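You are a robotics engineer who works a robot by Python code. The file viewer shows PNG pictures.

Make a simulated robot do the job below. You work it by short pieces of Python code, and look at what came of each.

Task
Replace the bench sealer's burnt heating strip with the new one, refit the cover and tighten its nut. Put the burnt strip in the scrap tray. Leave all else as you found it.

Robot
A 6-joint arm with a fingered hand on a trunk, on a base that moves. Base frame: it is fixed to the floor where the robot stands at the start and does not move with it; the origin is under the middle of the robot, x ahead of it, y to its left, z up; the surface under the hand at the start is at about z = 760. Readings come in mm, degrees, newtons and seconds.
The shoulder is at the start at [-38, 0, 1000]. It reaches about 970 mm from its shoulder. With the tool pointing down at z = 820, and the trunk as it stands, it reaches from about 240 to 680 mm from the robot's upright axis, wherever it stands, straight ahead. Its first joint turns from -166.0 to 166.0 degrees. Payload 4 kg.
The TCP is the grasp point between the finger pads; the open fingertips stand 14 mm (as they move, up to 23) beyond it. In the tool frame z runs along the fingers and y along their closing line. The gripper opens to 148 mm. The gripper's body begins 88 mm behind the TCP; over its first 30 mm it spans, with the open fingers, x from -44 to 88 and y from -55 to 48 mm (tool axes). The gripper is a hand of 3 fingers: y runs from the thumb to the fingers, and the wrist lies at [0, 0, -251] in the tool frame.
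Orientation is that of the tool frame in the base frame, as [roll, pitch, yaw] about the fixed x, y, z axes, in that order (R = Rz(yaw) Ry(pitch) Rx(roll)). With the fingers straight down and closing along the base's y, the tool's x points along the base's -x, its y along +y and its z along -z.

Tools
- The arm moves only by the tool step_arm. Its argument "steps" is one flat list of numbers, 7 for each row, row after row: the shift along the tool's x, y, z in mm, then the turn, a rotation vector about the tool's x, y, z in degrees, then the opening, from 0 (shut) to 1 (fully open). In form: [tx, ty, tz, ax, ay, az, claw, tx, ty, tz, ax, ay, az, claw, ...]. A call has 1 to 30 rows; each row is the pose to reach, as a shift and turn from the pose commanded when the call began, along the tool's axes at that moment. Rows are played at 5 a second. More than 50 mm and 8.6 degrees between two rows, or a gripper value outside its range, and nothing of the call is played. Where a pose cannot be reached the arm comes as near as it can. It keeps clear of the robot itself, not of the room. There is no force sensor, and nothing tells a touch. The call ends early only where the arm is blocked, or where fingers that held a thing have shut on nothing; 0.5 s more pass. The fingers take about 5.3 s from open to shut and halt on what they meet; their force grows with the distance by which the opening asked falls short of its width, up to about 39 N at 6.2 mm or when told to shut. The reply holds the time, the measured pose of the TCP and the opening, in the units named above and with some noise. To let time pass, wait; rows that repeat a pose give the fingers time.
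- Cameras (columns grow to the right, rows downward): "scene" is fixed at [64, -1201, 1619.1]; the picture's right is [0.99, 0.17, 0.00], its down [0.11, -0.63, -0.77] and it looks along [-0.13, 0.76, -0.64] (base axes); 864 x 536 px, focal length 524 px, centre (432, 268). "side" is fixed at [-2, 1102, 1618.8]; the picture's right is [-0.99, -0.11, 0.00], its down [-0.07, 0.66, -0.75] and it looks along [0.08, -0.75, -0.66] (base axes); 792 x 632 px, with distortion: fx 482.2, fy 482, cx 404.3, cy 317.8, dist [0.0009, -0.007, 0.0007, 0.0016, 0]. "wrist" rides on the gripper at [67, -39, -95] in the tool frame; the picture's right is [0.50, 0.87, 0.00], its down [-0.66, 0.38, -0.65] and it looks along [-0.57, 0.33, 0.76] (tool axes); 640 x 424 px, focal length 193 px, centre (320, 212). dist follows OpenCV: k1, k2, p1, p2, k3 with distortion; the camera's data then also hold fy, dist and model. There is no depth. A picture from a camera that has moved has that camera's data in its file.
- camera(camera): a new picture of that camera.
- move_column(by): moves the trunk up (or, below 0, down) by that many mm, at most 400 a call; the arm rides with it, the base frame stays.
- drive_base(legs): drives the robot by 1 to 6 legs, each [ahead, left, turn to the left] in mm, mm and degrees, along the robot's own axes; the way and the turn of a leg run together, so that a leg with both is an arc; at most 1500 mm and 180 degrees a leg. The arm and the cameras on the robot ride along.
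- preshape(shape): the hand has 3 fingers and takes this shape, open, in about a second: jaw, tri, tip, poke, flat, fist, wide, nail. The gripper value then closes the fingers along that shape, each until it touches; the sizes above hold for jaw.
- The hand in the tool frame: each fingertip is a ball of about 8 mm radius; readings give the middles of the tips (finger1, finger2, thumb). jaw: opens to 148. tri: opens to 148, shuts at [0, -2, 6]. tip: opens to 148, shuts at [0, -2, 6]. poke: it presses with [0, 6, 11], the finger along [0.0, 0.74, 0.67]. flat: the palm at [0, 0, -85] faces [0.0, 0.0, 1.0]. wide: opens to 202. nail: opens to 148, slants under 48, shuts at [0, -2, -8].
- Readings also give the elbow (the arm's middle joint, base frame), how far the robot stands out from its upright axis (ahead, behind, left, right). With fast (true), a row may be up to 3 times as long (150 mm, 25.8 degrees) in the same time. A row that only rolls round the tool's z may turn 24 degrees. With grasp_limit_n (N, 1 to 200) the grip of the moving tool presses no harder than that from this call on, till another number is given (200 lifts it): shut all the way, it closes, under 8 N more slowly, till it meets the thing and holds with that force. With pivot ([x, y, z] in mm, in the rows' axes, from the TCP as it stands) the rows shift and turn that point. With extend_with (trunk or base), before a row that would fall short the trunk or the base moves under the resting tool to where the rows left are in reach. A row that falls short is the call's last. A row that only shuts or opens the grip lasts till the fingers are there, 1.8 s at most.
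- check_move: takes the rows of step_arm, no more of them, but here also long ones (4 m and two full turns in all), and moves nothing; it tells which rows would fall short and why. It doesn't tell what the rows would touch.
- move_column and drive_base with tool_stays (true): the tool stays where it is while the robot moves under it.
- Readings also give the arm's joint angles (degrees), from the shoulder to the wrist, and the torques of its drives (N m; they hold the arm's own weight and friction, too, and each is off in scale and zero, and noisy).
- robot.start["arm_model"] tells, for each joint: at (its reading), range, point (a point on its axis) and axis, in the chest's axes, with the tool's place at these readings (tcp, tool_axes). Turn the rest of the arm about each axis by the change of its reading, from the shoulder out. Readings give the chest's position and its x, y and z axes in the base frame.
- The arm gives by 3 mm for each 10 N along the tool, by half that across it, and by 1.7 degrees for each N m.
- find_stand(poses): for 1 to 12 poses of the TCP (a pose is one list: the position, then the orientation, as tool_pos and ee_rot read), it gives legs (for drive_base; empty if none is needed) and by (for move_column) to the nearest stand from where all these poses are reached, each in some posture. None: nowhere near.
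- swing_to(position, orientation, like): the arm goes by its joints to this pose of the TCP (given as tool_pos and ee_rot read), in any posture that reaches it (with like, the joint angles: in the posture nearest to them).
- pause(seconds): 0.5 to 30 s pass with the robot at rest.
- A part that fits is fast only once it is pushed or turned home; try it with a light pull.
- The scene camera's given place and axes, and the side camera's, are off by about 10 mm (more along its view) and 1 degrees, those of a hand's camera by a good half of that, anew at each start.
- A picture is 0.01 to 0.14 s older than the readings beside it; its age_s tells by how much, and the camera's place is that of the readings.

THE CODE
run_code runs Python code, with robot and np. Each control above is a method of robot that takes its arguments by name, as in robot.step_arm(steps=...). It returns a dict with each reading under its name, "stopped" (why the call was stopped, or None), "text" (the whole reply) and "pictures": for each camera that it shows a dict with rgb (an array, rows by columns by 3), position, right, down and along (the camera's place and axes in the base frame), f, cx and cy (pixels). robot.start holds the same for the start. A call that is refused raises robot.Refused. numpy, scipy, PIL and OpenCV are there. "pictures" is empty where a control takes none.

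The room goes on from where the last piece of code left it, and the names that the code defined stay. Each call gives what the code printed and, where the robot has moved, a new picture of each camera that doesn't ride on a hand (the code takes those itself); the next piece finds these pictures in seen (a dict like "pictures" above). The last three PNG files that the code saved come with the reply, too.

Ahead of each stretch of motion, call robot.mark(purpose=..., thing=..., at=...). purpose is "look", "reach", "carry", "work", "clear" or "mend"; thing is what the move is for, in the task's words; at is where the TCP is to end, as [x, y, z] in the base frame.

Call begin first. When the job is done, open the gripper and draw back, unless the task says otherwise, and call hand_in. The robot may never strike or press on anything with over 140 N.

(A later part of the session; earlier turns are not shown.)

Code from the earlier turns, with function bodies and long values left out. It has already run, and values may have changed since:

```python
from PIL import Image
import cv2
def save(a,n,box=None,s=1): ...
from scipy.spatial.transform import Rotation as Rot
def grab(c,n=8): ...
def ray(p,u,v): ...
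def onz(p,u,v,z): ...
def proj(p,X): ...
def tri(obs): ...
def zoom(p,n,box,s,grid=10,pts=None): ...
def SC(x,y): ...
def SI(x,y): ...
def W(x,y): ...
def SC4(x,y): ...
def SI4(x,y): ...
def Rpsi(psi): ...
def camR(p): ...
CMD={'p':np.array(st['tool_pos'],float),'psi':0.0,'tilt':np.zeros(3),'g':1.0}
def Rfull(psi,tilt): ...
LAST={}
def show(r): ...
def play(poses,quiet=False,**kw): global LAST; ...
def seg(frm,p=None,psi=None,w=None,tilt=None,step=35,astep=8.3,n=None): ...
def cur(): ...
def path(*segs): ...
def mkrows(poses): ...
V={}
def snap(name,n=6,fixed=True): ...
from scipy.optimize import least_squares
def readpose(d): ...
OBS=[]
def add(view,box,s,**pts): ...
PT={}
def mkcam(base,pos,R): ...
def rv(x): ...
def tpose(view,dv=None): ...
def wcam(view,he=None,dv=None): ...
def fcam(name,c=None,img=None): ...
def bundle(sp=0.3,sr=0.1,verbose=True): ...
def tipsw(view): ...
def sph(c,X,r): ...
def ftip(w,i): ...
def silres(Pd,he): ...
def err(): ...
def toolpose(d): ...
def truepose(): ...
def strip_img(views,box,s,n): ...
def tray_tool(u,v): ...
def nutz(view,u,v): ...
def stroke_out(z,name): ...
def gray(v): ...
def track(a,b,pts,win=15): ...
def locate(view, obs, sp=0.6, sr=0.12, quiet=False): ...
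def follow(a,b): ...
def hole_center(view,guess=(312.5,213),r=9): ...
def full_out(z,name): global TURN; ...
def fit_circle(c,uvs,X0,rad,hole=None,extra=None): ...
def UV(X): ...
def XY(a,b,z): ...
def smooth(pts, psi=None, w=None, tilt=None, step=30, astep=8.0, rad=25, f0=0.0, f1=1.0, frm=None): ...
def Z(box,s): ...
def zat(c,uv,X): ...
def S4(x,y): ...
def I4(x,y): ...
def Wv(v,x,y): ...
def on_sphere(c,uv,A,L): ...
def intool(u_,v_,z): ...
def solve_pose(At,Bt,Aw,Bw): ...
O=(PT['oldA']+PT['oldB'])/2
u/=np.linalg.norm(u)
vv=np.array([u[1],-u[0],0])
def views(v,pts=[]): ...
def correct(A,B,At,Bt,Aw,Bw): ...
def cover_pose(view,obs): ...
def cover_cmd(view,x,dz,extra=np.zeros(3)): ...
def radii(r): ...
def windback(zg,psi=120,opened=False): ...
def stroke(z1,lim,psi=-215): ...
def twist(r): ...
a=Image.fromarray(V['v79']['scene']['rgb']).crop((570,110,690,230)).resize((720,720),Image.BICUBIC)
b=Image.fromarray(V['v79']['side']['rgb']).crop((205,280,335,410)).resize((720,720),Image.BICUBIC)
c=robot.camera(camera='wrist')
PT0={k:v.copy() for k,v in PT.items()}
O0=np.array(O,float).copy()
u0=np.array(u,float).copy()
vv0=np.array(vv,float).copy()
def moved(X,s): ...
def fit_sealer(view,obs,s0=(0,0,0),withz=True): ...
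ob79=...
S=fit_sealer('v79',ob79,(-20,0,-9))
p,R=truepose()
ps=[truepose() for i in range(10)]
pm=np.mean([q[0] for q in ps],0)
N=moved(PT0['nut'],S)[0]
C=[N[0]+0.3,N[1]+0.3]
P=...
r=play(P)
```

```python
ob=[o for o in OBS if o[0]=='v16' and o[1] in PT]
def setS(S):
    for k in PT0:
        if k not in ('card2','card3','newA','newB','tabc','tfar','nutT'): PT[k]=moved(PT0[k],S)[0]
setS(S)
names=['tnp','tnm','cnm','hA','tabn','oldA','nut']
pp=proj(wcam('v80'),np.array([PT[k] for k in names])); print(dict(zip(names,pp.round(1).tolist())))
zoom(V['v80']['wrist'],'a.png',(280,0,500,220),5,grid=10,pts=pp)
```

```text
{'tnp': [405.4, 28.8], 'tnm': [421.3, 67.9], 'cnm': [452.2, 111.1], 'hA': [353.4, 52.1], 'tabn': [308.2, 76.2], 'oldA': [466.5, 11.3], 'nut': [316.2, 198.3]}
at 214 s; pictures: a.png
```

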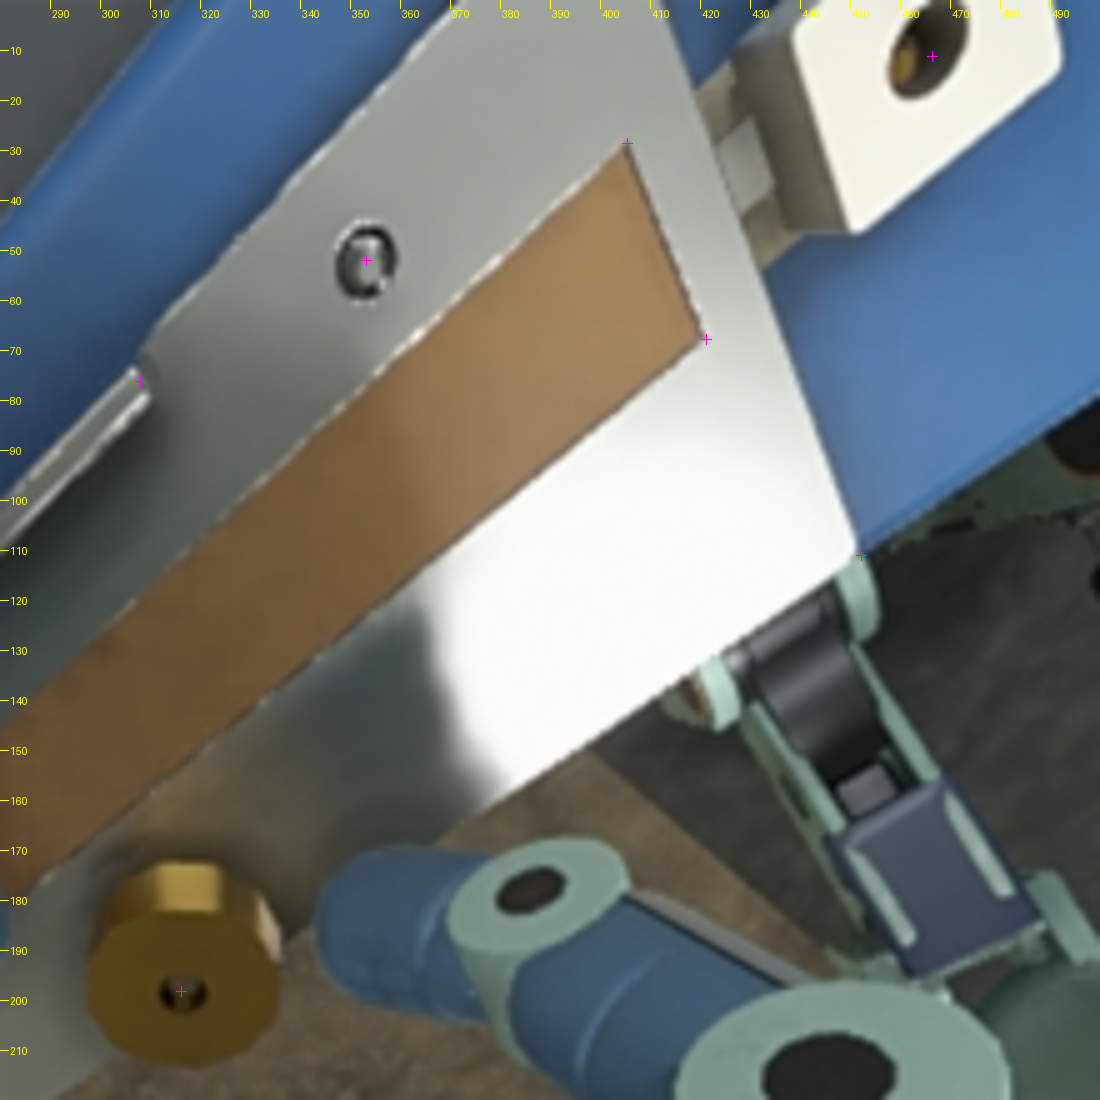

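```python
CMD['p']=CMD['p']+np.array([1.2,1.7,-2.4]); CMD['psi']=113.65
robot.mark(purpose='reach',thing='nut',at=[*C,836.0])
r=play(path(dict(p=[*C,836.0],psi=113.65,w=42,n=2))); err()
snap('v81',fixed=False); follow('v16','v81')
h=hole_center('v81');print(h,nutz('v81',*h))
strip_img(['v16','v75','v81'],(270,165,355,245),6,'b.png')
```

```text
{'stopped': None, 'clock': 215.3, 'tool_pos': [366.4, 303.6, 836.7], 'ee_rot': [-179.9, -0.1, -66.5], 'grip_width': 41.7, 'fingertips': [[24.3, 14.7, 6.1], [-24.6, 13.5, 5.9], [0.2, -29.8, 6.4]], 'joint angles': [-38.9, 22.8, 0.0, 102.2, -9.9, 46.5, -158.4], 'joint torques': [-1.74, -22.36, -0.2, -7.89, 0.03, -0.26, -0.02]}
true [366.91 304.27 835.83] err [ 0.63 -1.22 -0.17] [-0.07 -0.19 -0.19]
v81 dv [-0.74  0.31  0.21 -0.01 -0.01 -0.05] tcp [366.17 304.59 836.04] res {'tnp': [-0.2, -0.4], 'tnm': [0.1, 0.6], 'cnm': [-0.1, 0.1], 'hA': [0.3, -0.3], 'tabn': [0.2, 0.8]}
(311.231443370715, 211.89489382009066) [366.09 305.32 835.7 ]
at 215 s; pictures: scene, side, b.png
```

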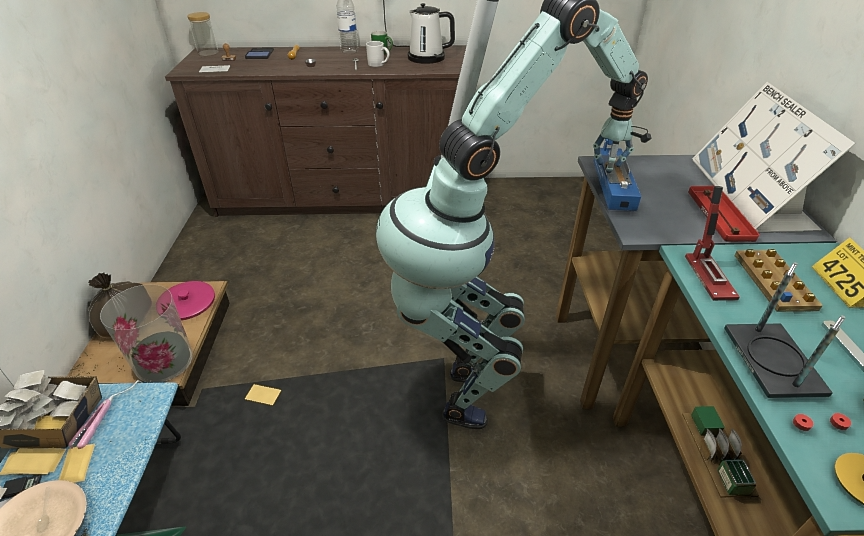

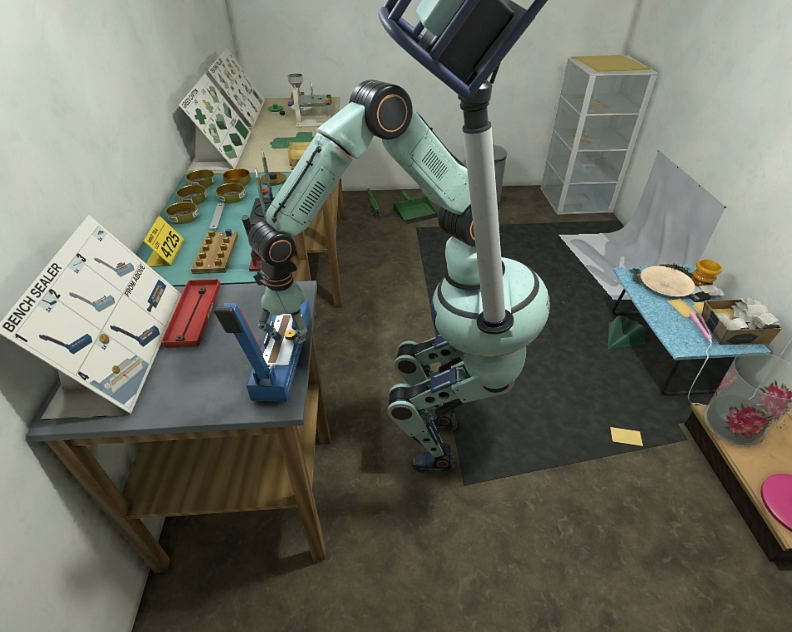

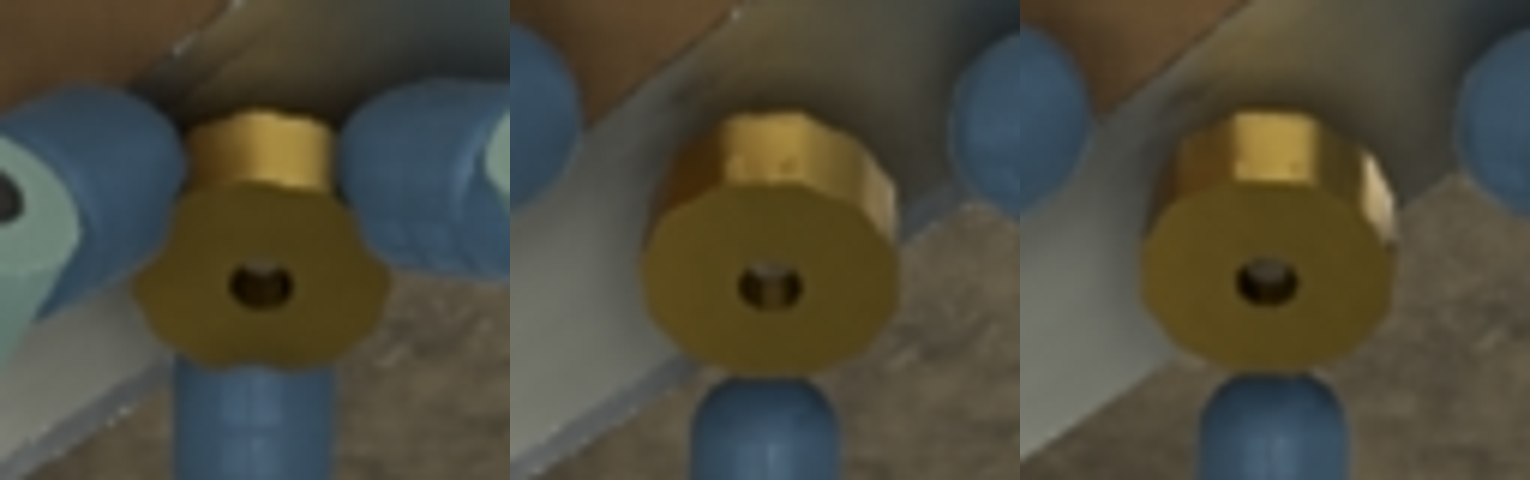

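```python
robot.mark(purpose='work',thing='nut',at=[*C,835.6])
r=play(path(dict(p=CMD['p'],psi=CMD['psi'],w=0,n=1)),quiet=True,grasp_limit_n=20)
def st(r):
    e=truepose()[0]-CMD['p']
    print('psi',round(CMD['psi'],1),'yaw',r['ee_rot'][2],'w',r['grip_width'],'rad',radii(r),'tw',twist(r),'tq',r['joint torques'],'e',e.round(1))
    return r['stopped'] or abs(r['joint torques'][6]+0.04)>0.13 or abs(twist(r).mean())>5 or not 19<r['grip_width']<27 or np.linalg.norm(e[:2])>2.2
bad=st(r); snap('v82',fixed=False); vs=['v82']
k=0
while not bad and k<4:
    r=play(path(dict(p=CMD['p']-[0,0,0.11],psi=CMD['psi']-40,w=0,n=2)),quiet=True)
    bad=st(r); k+=1; vs.append('v82_%d'%k); snap(vs[-1],fixed=False)
strip_img(vs,(275,170,350,240),4,'b.png')
```

```text
psi 113.7 yaw -66.5 w 21.7 rad [17.7, 18.2, 18.3] tw [ 1.4  1.5 -0.9] tq [-1.17, -22.61, -0.21, -9.31, 0.02, -0.24, -0.03] e [ 0.3 -1.  -0.5]
psi 73.7 yaw -106.6 w 22.1 rad [17.7, 18.2, 18.3] tw [ 1.4  1.5 -0.9] tq [-0.8, -23.52, -0.05, -11.1, -0.16, -0.67, -0.05] e [-0.3 -1.3  0.1]
psi 33.7 yaw -146.7 w 22.1 rad [17.7, 16.6, 18.3] tw [ 1.4  1.9 -0.9] tq [-1.33, -24.0, -0.38, -9.61, 0.04, -0.41, -0.03] e [-1.3 -0.5 -0.4]
psi -6.3 yaw 173.6 w 22.1 rad [17.7, 18.1, 18.3] tw [ 1.4 -0.3 -0.9] tq [-0.65, -25.1, -0.12, -9.27, -0.12, 0.39, -0.02] e [-1.7  0.5 -0.4]
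psi -46.3 yaw 133.2 w 21.9 rad [17.6, 17.7, 18.3] tw [-6.2 -8.4 -0.9] tq [-0.61, -24.54, -0.18, -8.94, -0.44, 0.21, 0.02] e [-0.8 -0.1 -1.1]
at 221 s; pictures: scene, side, b.png
```

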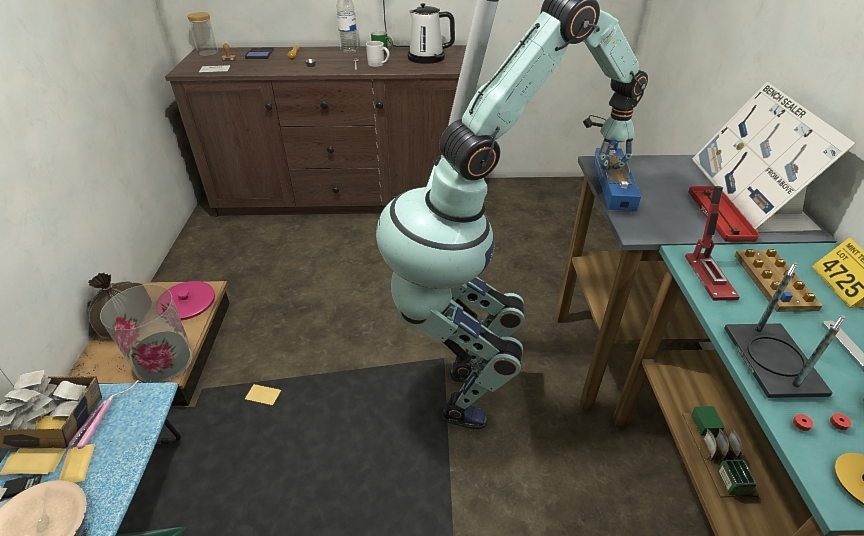

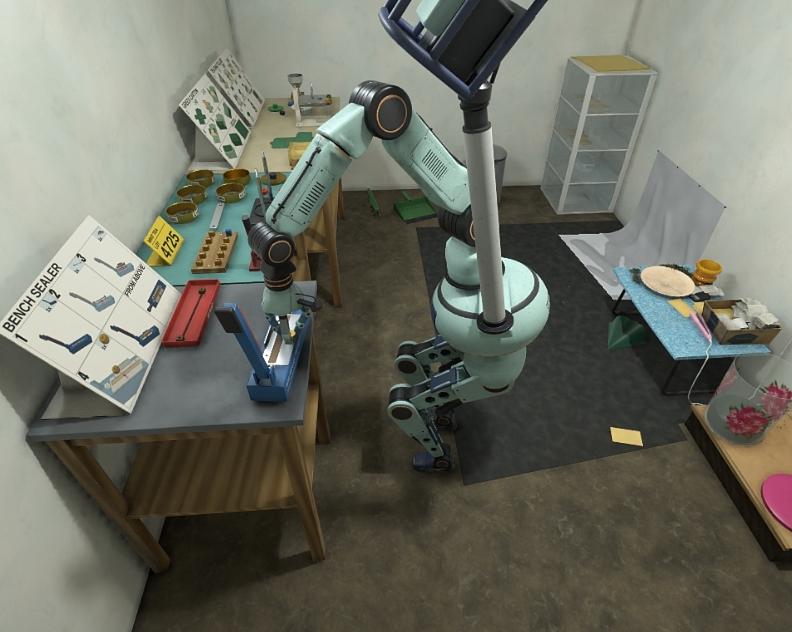

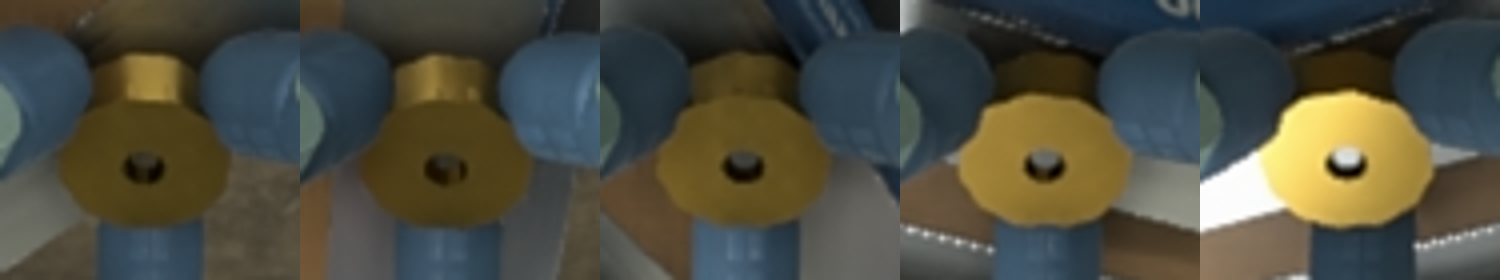

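```python
from scipy.ndimage import map_coordinates
def rect(view,z,c=None,half=17,res=0.05):
    c=PT['nut'][:2] if c is None else c
    g=np.arange(-half,half,res); X,Y=np.meshgrid(g,-g)
    P3=np.stack([X.ravel()+c[0],Y.ravel()+c[1],np.full(X.size,z)],1)
    uv=proj(wcam(view),P3)-0.5
    return cv2.remap(V[view]['wrist']['rgb'],uv[:,0].reshape(X.shape).astype(np.float32),uv[:,1].reshape(X.shape).astype(np.float32),cv2.INTER_CUBIC)
def phase(view,z=835.3,c=None,res=0.05):
    im=rect(view,z,c).astype(float); n=im.shape[0]
    cx=cy=n/2
    for it in range(3):
        th=np.radians(np.arange(0,360,2)); rr=np.arange(10.3,15,0.05)
        xs=cx+np.outer(np.cos(th),rr)/res; ys=cy-np.outer(np.sin(th),rr)/res
        pr=np.stack([map_coordinates(im[...,k],[ys,xs],order=1,mode='nearest') for k in range(3)],-1)
        from scipy.ndimage import gaussian_filter1d
        gr=np.linalg.norm(gaussian_filter1d(pr,5,axis=1,order=1),axis=2)
        r=rr[gr.argmax(1)]
        def f(s):
            px=r*np.cos(th)-s[0];py=r*np.sin(th)-s[1]; a=np.arctan2(py,px)
            q=np.hypot(px,py)*(1+s[4]*np.cos(2*a)+s[5]*np.sin(2*a))
            d=(np.degrees(a)-s[3])%30-15
            return q*np.cos(np.radians(d))-s[2]
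        best=min((least_squares(f,[0,0,12.4,p0,0,0],loss='cauchy',f_scale=0.1) for p0 in range(0,30,5)),key=lambda s:s.cost)
        cx+=best.x[0]/res; cy-=best.x[1]/res
    return round(best.x[3]%30,1),((cx-n/2)*res).round(2),(-(cy-n/2)*res).round(2),best.x[2].round(2),round(best.cost,2)
for v in ['v81']+vs: print(v,round(V[v]['cmd'][1],1),phase(v))
print('v15',V['v15']['cmd'],phase('v15',c=PT0['nut'][:2]))
Image.fromarray(np.hstack([rect('v15',835.3,PT0['nut'][:2]),rect(vs[-2],835.3),rect(vs[-1],835.3)])).resize((1500,500)).save('b.png')
```

```text
v81 113.7 (np.float64(5.4), np.float64(-0.34), np.float64(0.56), np.float64(12.63), np.float64(1.08))
v82 113.7 (np.float64(5.2), np.float64(0.36), np.float64(0.1), np.float64(12.54), np.float64(1.41))
v82_1 73.7 (np.float64(20.7), np.float64(0.1), np.float64(0.19), np.float64(12.59), np.float64(1.48))
v82_2 33.7 (np.float64(10.3), np.float64(-0.12), np.float64(-0.32), np.float64(12.66), np.float64(1.16))
v82_3 -6.3 (np.float64(1.3), np.float64(-1.13), np.float64(0.23), np.float64(12.67), np.float64(1.29))
v82_4 -46.3 (np.float64(9.0), np.float64(-1.5), np.float64(0.35), np.float64(12.56), np.float64(1.21))
v15 (array([388.3, 304.8, 839. ]), -45.0, array([0., 0., 0.]), 0.0) (np.float64(19.6), np.float64(0.91), np.float64(-0.15), np.float64(12.94), np.float64(1.69))
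at 221 s; pictures: b.png
```

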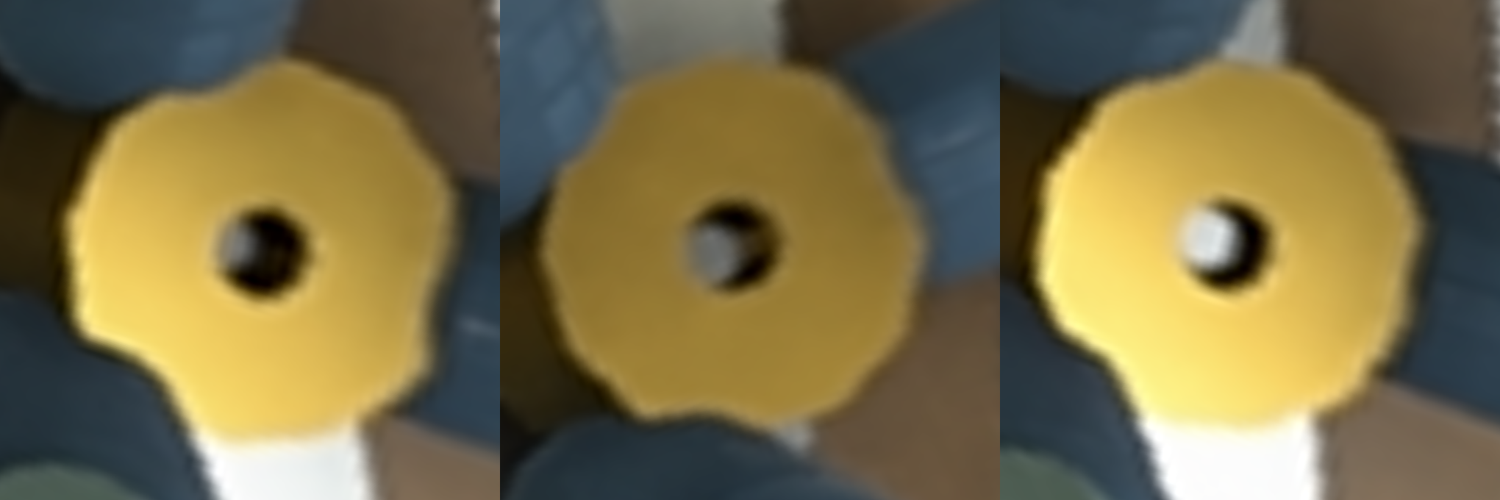

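```python
for k in range(2):
    r=play(path(dict(p=CMD['p'],psi=CMD['psi']-12,w=0,n=1)),quiet=True)
    st(r); vs.append('v83_%d'%k); snap(vs[-1],fixed=False); print(phase(vs[-1]))
    if r['stopped'] or r['grip_width']<19: break
strip_img(vs[-3:],(255,150,370,265),4,'b.png')
```

```text
psi -58.3 yaw 121.5 w 21.9 rad [16.9, 17.4, 18.3] tw [-7.4 -5.4 -0.9] tq [-1.72, -23.84, -0.16, -10.41, 0.24, -0.18, 0.11] e [-1.5  0.6 -0.2]
(np.float64(3.0), np.float64(-1.66), np.float64(0.96), np.float64(12.63), np.float64(1.53))
psi -70.3 yaw 109.7 w 22.2 rad [17.4, 17.4, 18.3] tw [-7.  -5.4 -0.9] tq [-1.0, -23.86, -0.14, -10.03, 0.3, -0.29, 0.09] e [-0.7  0.3 -0.4]
(np.float64(23.6), np.float64(-0.92), np.float64(0.84), np.float64(12.63), np.float64(1.73))
at 222 s; pictures: scene, side, b.png
```

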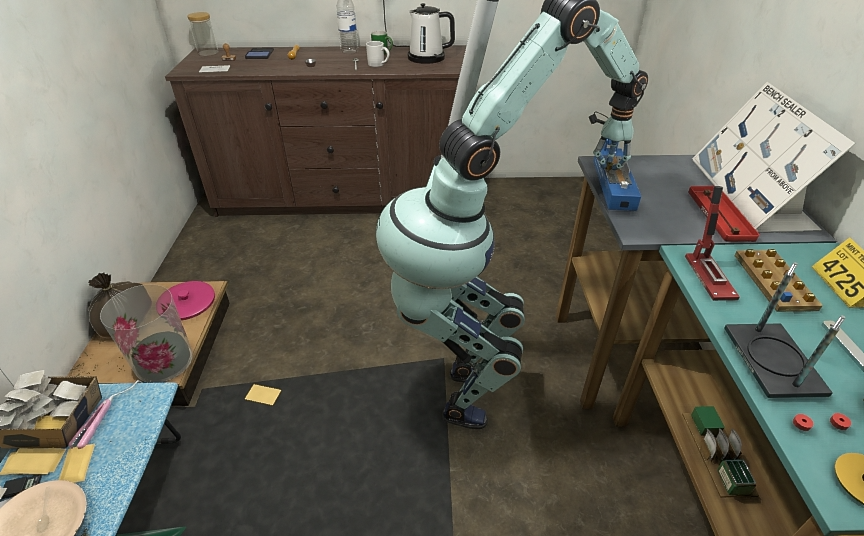

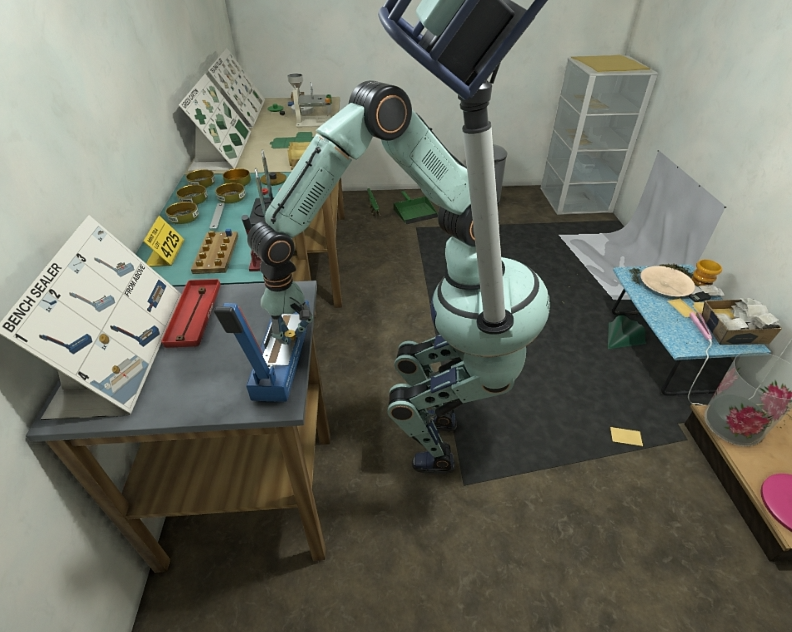

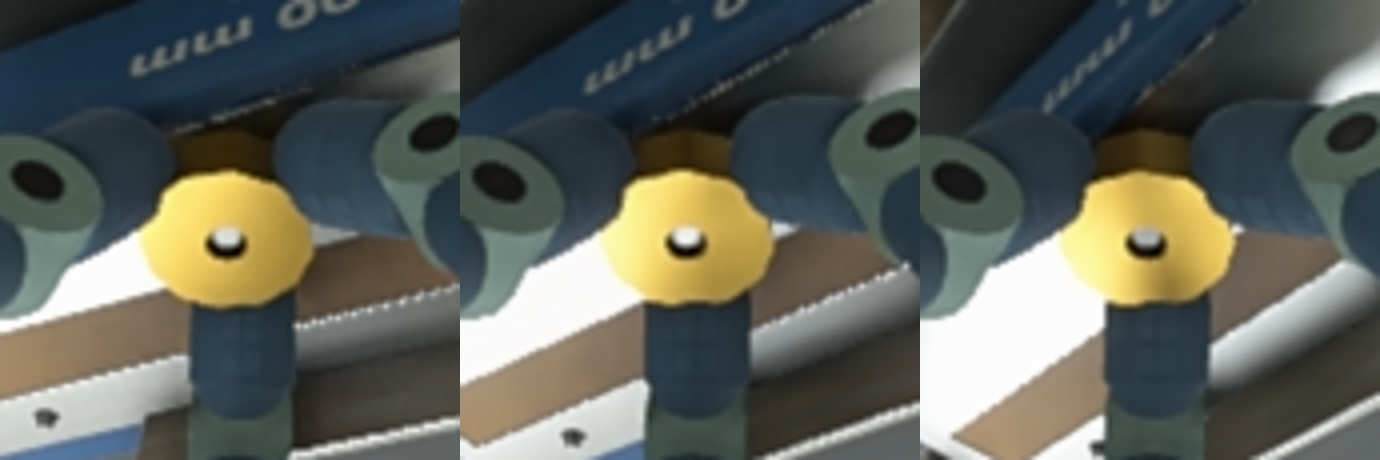

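```python
ph=phase(vs[-1])[0]
for k in range(4):
    r=play(path(dict(p=CMD['p'],psi=CMD['psi']-14,w=0,n=1)),quiet=True)
    st(r); vs.append('v84_%d'%k); snap(vs[-1],fixed=False); q=phase(vs[-1]); d=(ph-q[0]+8)%30-8; ph=q[0]; print([float(x) for x in q],'turned',round(d,1))
    if r['stopped'] or r['grip_width']<19 or d<3 or abs(twist(r).mean())>12: break
strip_img(vs[-3:],(255,150,370,265),4,'b.png')
```

```text
psi -84.3 yaw 96.1 w 22.2 rad [17.4, 17.4, 18.3] tw [-7.  -5.4 -0.9] tq [-1.24, -24.29, -0.15, -9.62, 0.41, -0.41, 0.15] e [-0.3  0.3  0.7]
[13.5, 0.05, 0.14, 12.8, 1.61] turned 10.1
psi -98.3 yaw 82.1 w 21.6 rad [15.1, 18.3, 18.3] tw [-8.7 -9.  -0.9] tq [-0.69, -22.51, -0.16, -7.69, 0.19, 1.2, 0.18] e [-0.7  0.3  1.1]
[7.0, -0.01, -1.11, 12.79, 2.08] turned 6.5
psi -112.3 yaw 67.3 w 17.8 rad [11.1, 14.0, 13.7] tw [ 125.5 -281.    -4.2] tq [0.37, -23.62, -0.06, -12.39, -1.24, -1.64, -0.06] e [-4.4  0.8  2.1]
[11.0, 0.76, 1.5, 11.75, 2.45] turned -4.0
at 224 s; pictures: scene, side, b.png
```

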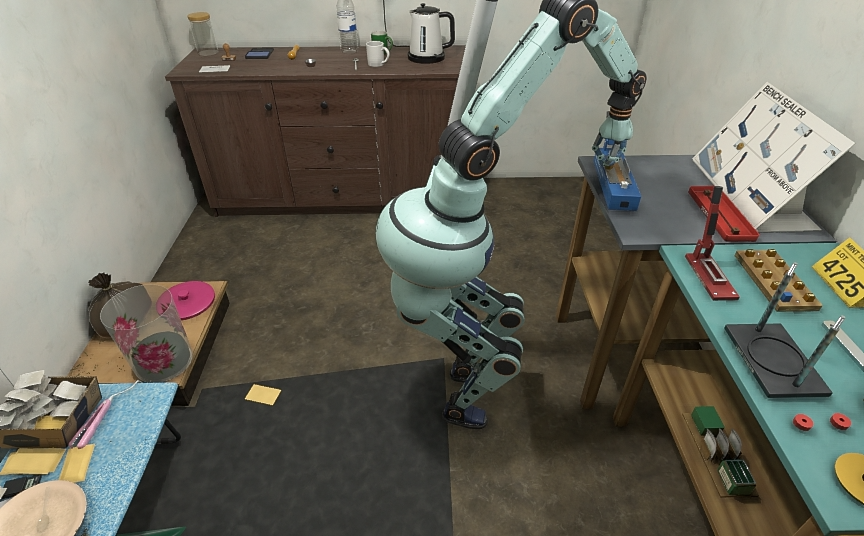

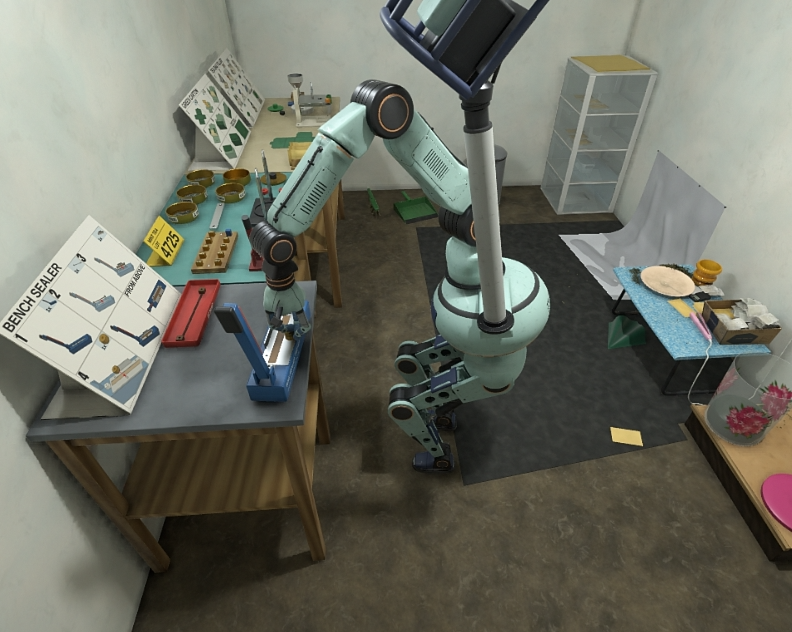

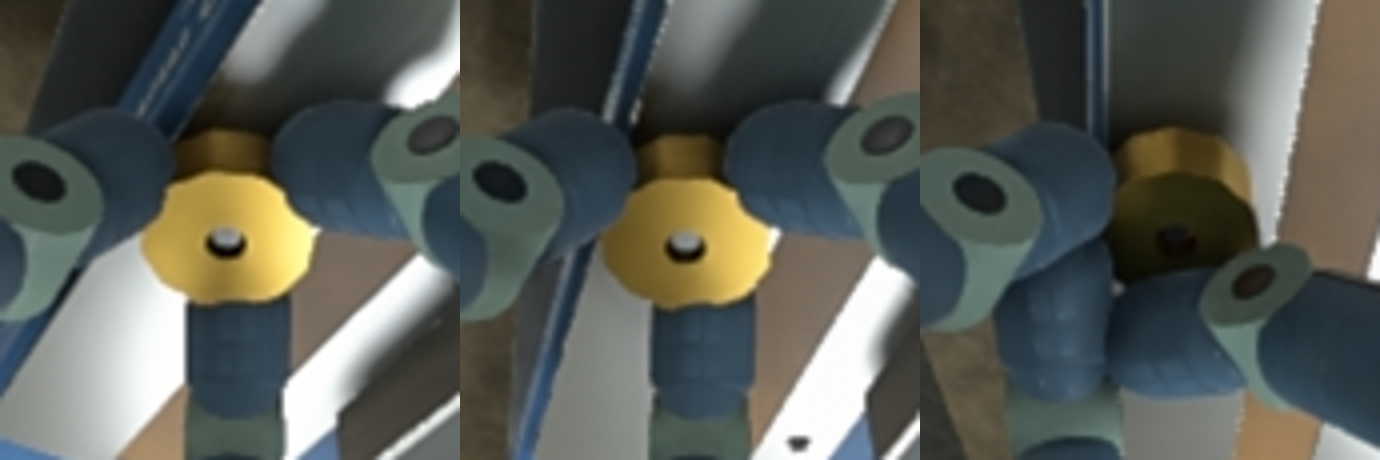

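```python
print(LAST['fingertips'])
for v in V:
    if v[1:].isdigit() and int(v[1:])<=16:
        d=V[v]; rr=d['r']
        print(v,np.round(d['cmd'][0],1),round(float(d['cmd'][1]),1),rr.get('grip_width'),rr.get('joint torques',[0]*7)[6],rr.get('clock'),rr.get('fingertips'))
for v in ['v76','v77']+vs: print(v,V[v]['r']['fingertips'],V[v]['r']['joint torques'][6])
snap('v85')
pp=proj(wcam('v85'),np.array([PT[k] for k in ('tfp','tfm','hB','tabf','oldB','nut','cfp','bfm')]))
zoom(V['v85']['wrist'],'a.png',(0,0,640,424),2,grid=40,pts=pp)
```

```text
[[-10.1, 4.6, -6.8], [-9.2, -10.6, -3.7], [-1.0, -13.7, 3.8]]
v0 [422.6  82.9 956.1] 0.0 147.8 -0.03 0.0 [[71.5, 41.7, 5.6], [-70.7, 40.6, 6.1], [-0.2, -82.4, 6.0]]
v1 [405. 185. 935.] -100.0 84.2 -0.07 3.1 [[43.3, 25.1, 5.7], [-43.3, 24.2, 6.1], [0.6, -50.7, 6.7]]
v2 [394.  241.5 915. ] -157.5 66.9 0.02 5.0 [[35.9, 20.8, 6.3], [-36.3, 20.7, 6.9], [0.1, -41.6, 5.8]]
v3 [383. 298. 895.] -215.0 48.8 -0.07 6.9 [[28.2, 16.3, 5.8], [-27.9, 15.3, 6.1], [-0.4, -33.1, 6.4]]
v4 [388.4 304.8 836.3] -215.0 39.2 -0.03 8.3 [[24.0, 13.7, 6.1], [-24.5, 13.9, 6.3], [0.6, -27.6, 6.2]]
v5 [388.9 306.2 835.3] -215.0 30.2 -0.03 9.8 [[15.4, 9.3, 3.2], [-14.5, 9.1, 2.9], [-0.5, -17.0, 2.5]]
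v6 [388.5 305.7 835.7] -105.0 30.2 -0.07 13.0 [[13.8, 9.4, 2.2], [-16.0, 9.2, 3.3], [-0.1, -16.7, 2.7]]
v7 [388.2 305.2 836. ] 10.0 30.2 0.0 16.2 [[14.9, 7.7, 1.3], [-13.8, 8.9, 3.4], [-0.1, -16.7, 2.7]]
v8 [388.2 305.2 836.4] 120.0 30.0 -0.05 19.5 [[14.4, 9.1, 3.2], [-13.8, 8.9, 3.4], [-0.1, -16.7, 2.7]]
v9 [388.2 305.2 838.6] 120.0 30.0 -0.11 20.1 [[14.4, 9.1, 3.2], [-13.8, 8.9, 3.4], [-0.1, -16.7, 2.7]]
v10 [388.3 304.8 835.2] -215.0 31.4 -0.04 25.6 [[16.9, 8.4, 2.9], [-13.1, 9.7, 3.6], [-0.6, -16.3, 2.2]]
v11 [388.3 304.8 837.7] -105.0 31.1 -0.04 28.8 [[15.4, 9.5, 2.6], [-15.6, 9.1, 2.8], [-0.6, -16.3, 2.2]]
v12 [388.3 304.8 837.7] 120.0 30.8 -0.06 32.3 [[15.4, 9.5, 2.6], [-14.5, 10.1, 3.1], [-0.6, -16.3, 2.2]]
v13 [388.3 304.8 841.7] 120.0 42.3 -0.05 33.8 [[24.2, 14.2, 6.7], [-23.9, 13.8, 6.0], [0.7, -27.7, 4.6]]
v14 [388.3 304.8 835.8] -215.0 22.9 -0.08 39.8 [[16.2, 9.3, 5.4], [-15.1, 8.8, 4.8], [-0.1, -16.3, 5.0]]
v15 [388.3 304.8 839. ] -45.0 22.5 -0.06 43.1 [[15.6, 7.7, 5.2], [-14.0, 9.0, 5.0], [-0.1, -16.3, 5.0]]
v16 [388.3 304.8 839. ] 120.0 22.4 -0.03 45.6 [[14.3, 9.2, 4.6], [-14.1, 7.9, 4.5], [-0.1, -16.3, 5.0]]
v76 [[13.9, 10.2, 4.0], [-15.9, 5.9, 5.0], [0.2, -15.8, 4.4]] -0.08
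v77 [[-5.8, 20.6, -2.3], [-9.5, -15.6, -3.6], [-0.1, -6.3, 0.8]] 0.02
v82 [[15.1, 9.2, 7.1], [-16.0, 8.7, 6.1], [-0.3, -18.3, 5.0]] -0.03
v82_1 [[15.1, 9.2, 7.1], [-16.0, 8.7, 6.1], [-0.3, -18.3, 5.0]] -0.05
v82_2 [[15.1, 9.2, 7.1], [-14.6, 7.8, 6.5], [-0.3, -18.3, 5.0]] -0.03
v82_3 [[15.1, 9.2, 7.1], [-15.6, 9.1, 6.0], [-0.3, -18.3, 5.0]] -0.02
v82_4 [[16.1, 7.1, 6.4], [-13.9, 11.0, 4.1], [-0.3, -18.3, 5.0]] 0.02
v83_0 [[15.6, 6.5, 4.7], [-14.2, 10.1, 3.8], [-0.3, -18.3, 5.0]] 0.11
v83_1 [[16.0, 6.8, 5.6], [-14.2, 10.1, 3.8], [-0.3, -18.3, 5.0]] 0.09
v84_0 [[16.0, 6.8, 5.6], [-14.2, 10.1, 3.8], [-0.3, -18.3, 5.0]] 0.15
v84_1 [[14.1, 5.5, 4.9], [-14.2, 11.5, 6.5], [-0.3, -18.3, 5.0]] 0.18
v84_2 [[-10.1, 4.6, -6.8], [-9.2, -10.6, -3.7], [-1.0, -13.7, 3.8]] -0.06
at 224 s; pictures: a.png
```

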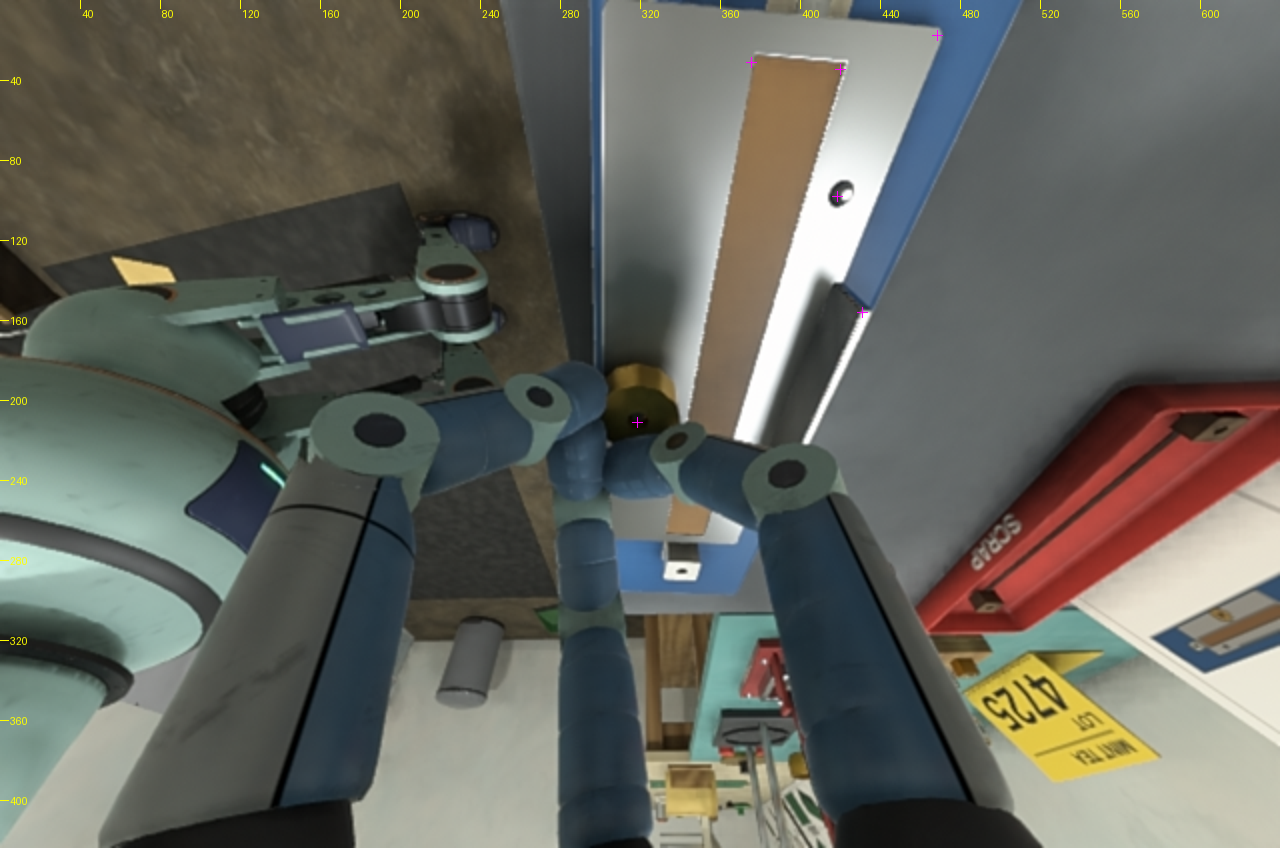

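```python
print('v4',phase('v4',c=PT0['nut'][:2]),'v3',phase('v3',c=PT0['nut'][:2]))
ims=[]
for v,c in (('v4',PT0['nut'][:2]),('v81',None),('v82_3',None),('v84_0',None),('v84_1',None),('v85',None)):
    q=phase(v,c=c); cc=(PT['nut'][:2] if c is None else c)+(np.array(q[1:3]) if v!='v85' else 0)
    a=rect(v,835.3,cc,half=5,res=0.04).astype(float); a=a/a.max()*255; ims.append(a.astype(np.uint8))
Image.fromarray(np.hstack(ims)).save('b.png')
strip_img(['v4','v5','v6'],(255,150,370,265),4,'a.png')
```

```text
v4 (np.float64(26.4), np.float64(-0.4), np.float64(0.09), np.float64(12.6), np.float64(1.07)) v3 (np.float64(24.8), np.float64(-0.09), np.float64(-0.05), np.float64(12.45), np.float64(1.35))
at 224 s; pictures: b.png, a.png
```

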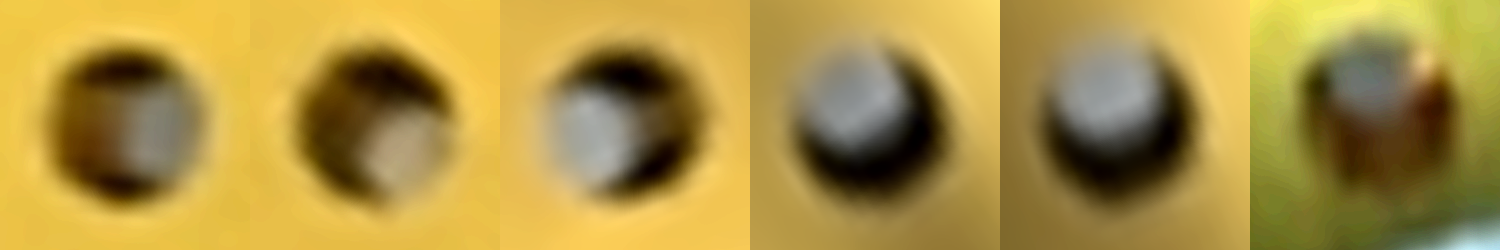

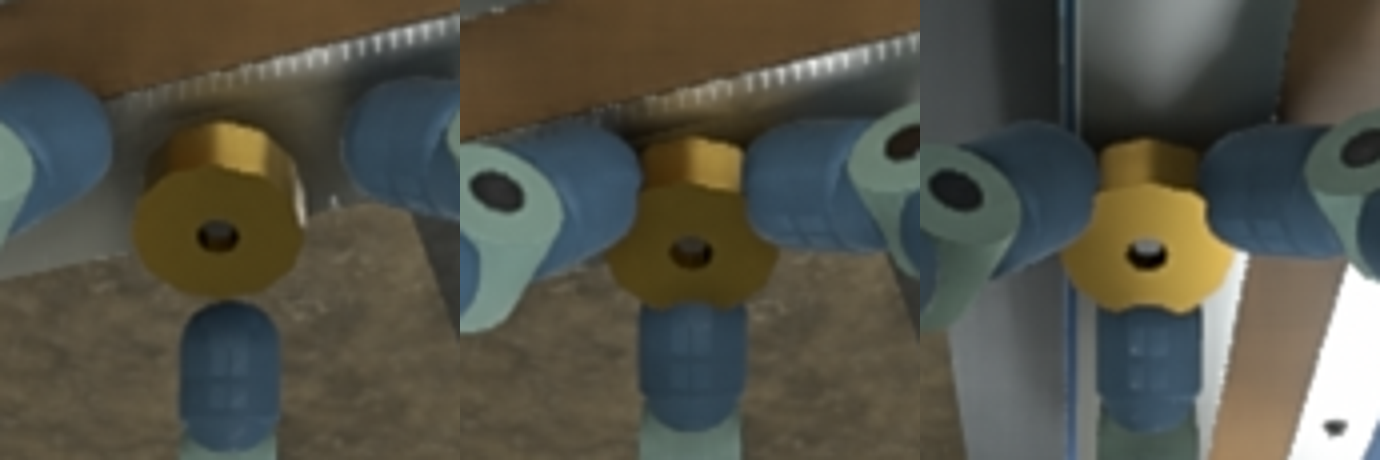

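```python
robot.mark(purpose='mend',thing='nut',at=[*C,833.2])
p0=CMD['psi']
r=play(path(dict(p=[*C,840],psi=p0,w=42,n=1),dict(p=[*C,840],psi=p0,w=42,n=1)),quiet=True); st(r)
if min(radii(r))<24.5:
    r=play(path(dict(p=[*C,840],psi=p0,w=42,n=1)),quiet=True); st(r)
if min(radii(r))>=24.5 and not r['stopped']:
    r=play(path(dict(p=[*C,840],psi=p0+60,w=42,n=3),dict(p=[*C,833.2],psi=p0+76,w=42,n=2)),quiet=True); st(r)
snap('v86',fixed=False); print(phase('v86')); err()
pp=proj(wcam('v86'),np.array([PT[k] for k in ('tfp','tfm','hB','tabf','oldB','nut','cfp','bfm','hA','tnm','cnm')]))
zoom(V['v86']['wrist'],'a.png',(0,0,640,424),2,grid=40,pts=pp)
```

```text
psi -112.3 yaw 67.4 w 41.1 rad [30.8, 30.1, 29.0] tw [ 0.2 -0.3 -1. ] tq [-1.33, -21.63, -0.21, -7.73, 0.02, -0.21, -0.02] e [-1.1 -0.4  0.6]
psi -36.3 yaw 143.4 w 41.2 rad [28.1, 30.1, 29.0] tw [ 2.  -0.3 -1. ] tq [-0.83, -20.46, -0.27, -6.77, 0.05, -0.02, -0.04] e [-3.   0.1  1.4]
(np.float64(7.5), np.float64(-0.73), np.float64(0.15), np.float64(12.8), np.float64(0.85))
true [363.27 305.59 834.58] err [-3.01  0.11  1.38] [ 0.16  0.3  -0.26]
at 227 s; pictures: scene, side, a.png
```

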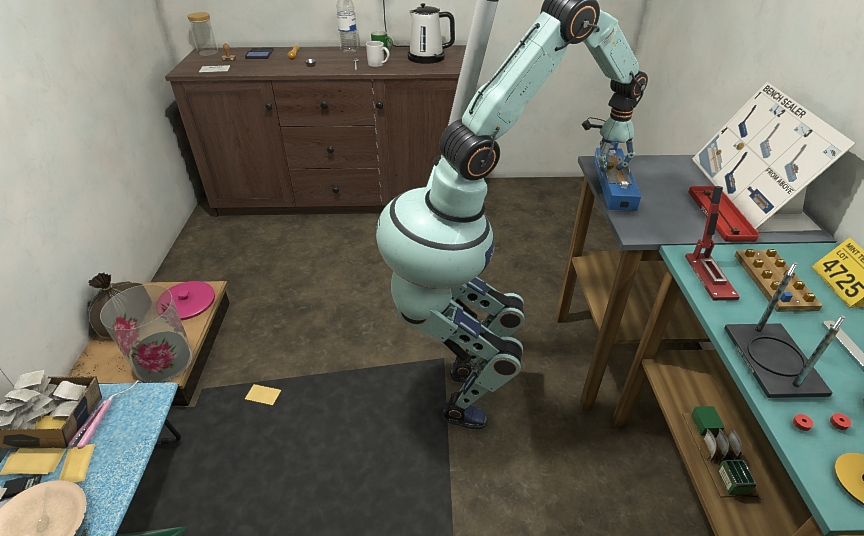

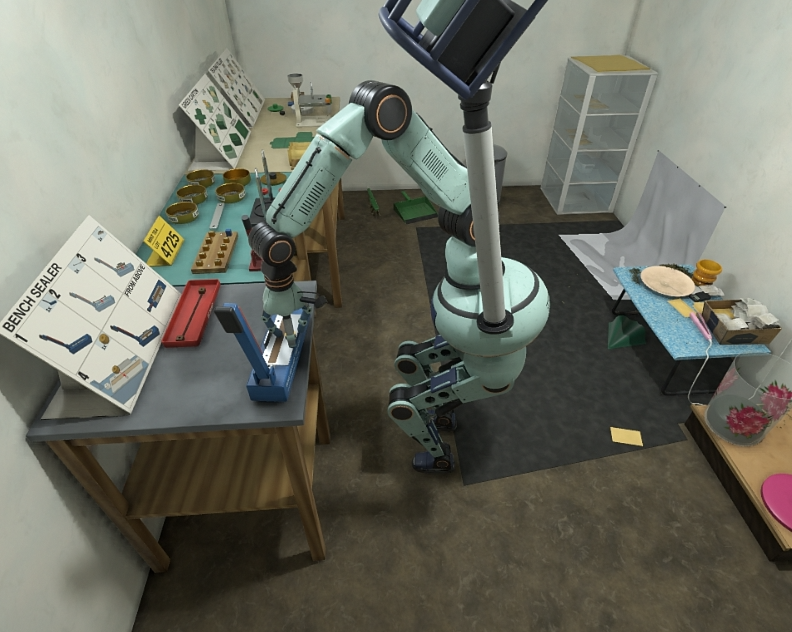

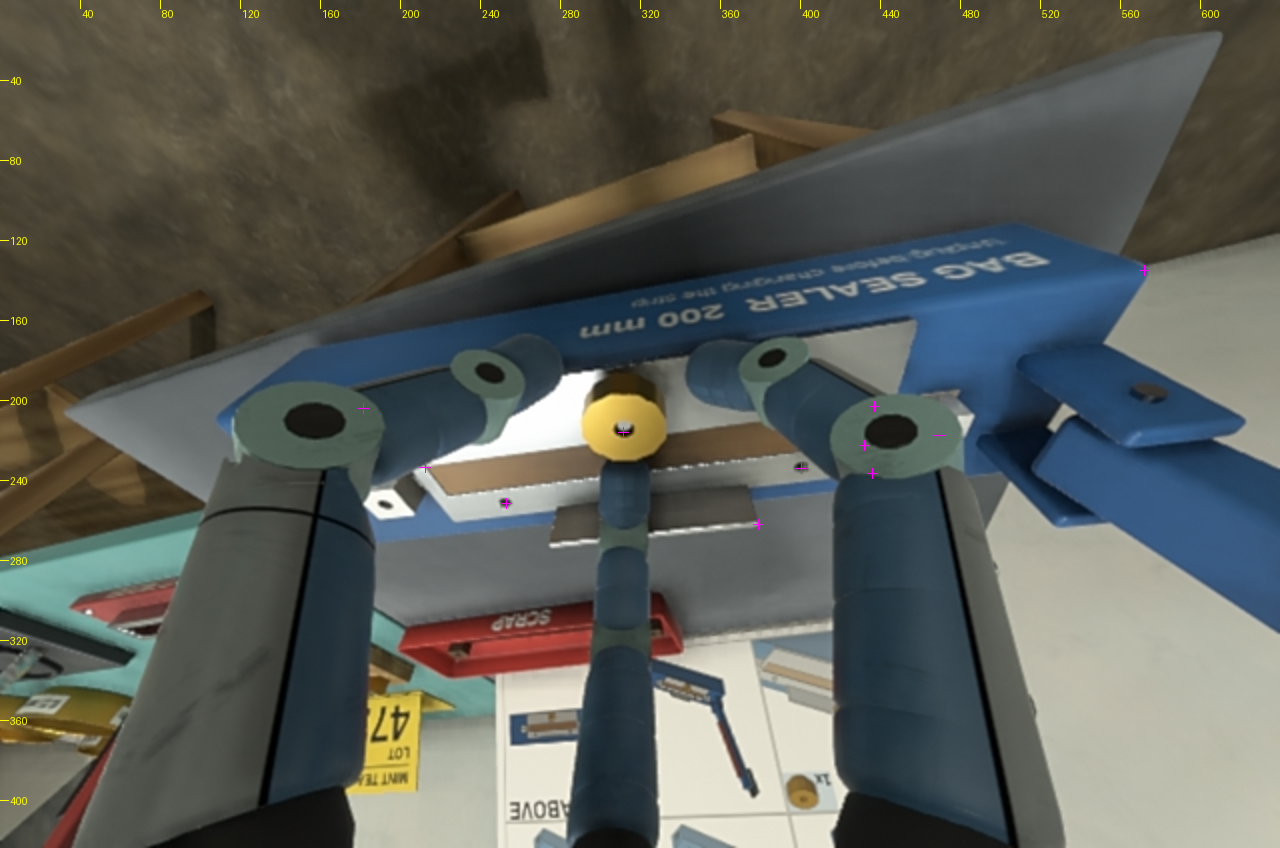

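```python
robot.mark(purpose='work',thing='nut',at=[*C,833.2])
r=play(path(dict(p=CMD['p'],psi=CMD['psi'],w=0,n=1)),quiet=True,grasp_limit_n=24); st(r); print(r['fingertips'])
snap('v87',fixed=False); print([float(x) for x in phase('v87')]); err()
strip_img(['v82_4','v86','v87'],(255,150,370,265),4,'b.png')
```

```text
psi -36.3 yaw 143.3 w 20.4 rad [16.9, 22.4, 15.7] tw [-0.5 -2.4  1.5] tq [-0.59, -21.12, 0.16, -9.26, -0.34, -0.96, 0.01] e [-2.5 -0.7  0.8]
[[14.7, 8.3, 4.6], [-18.9, 12.0, 6.0], [0.4, -15.7, 6.3]]
[7.2, -0.4, 0.12, 12.73, 0.66]
true [363.74 304.76 834.  ] err [-2.53 -0.73  0.8 ] [-0.2  -0.63 -0.3 ]
at 229 s; pictures: scene, side, b.png
```

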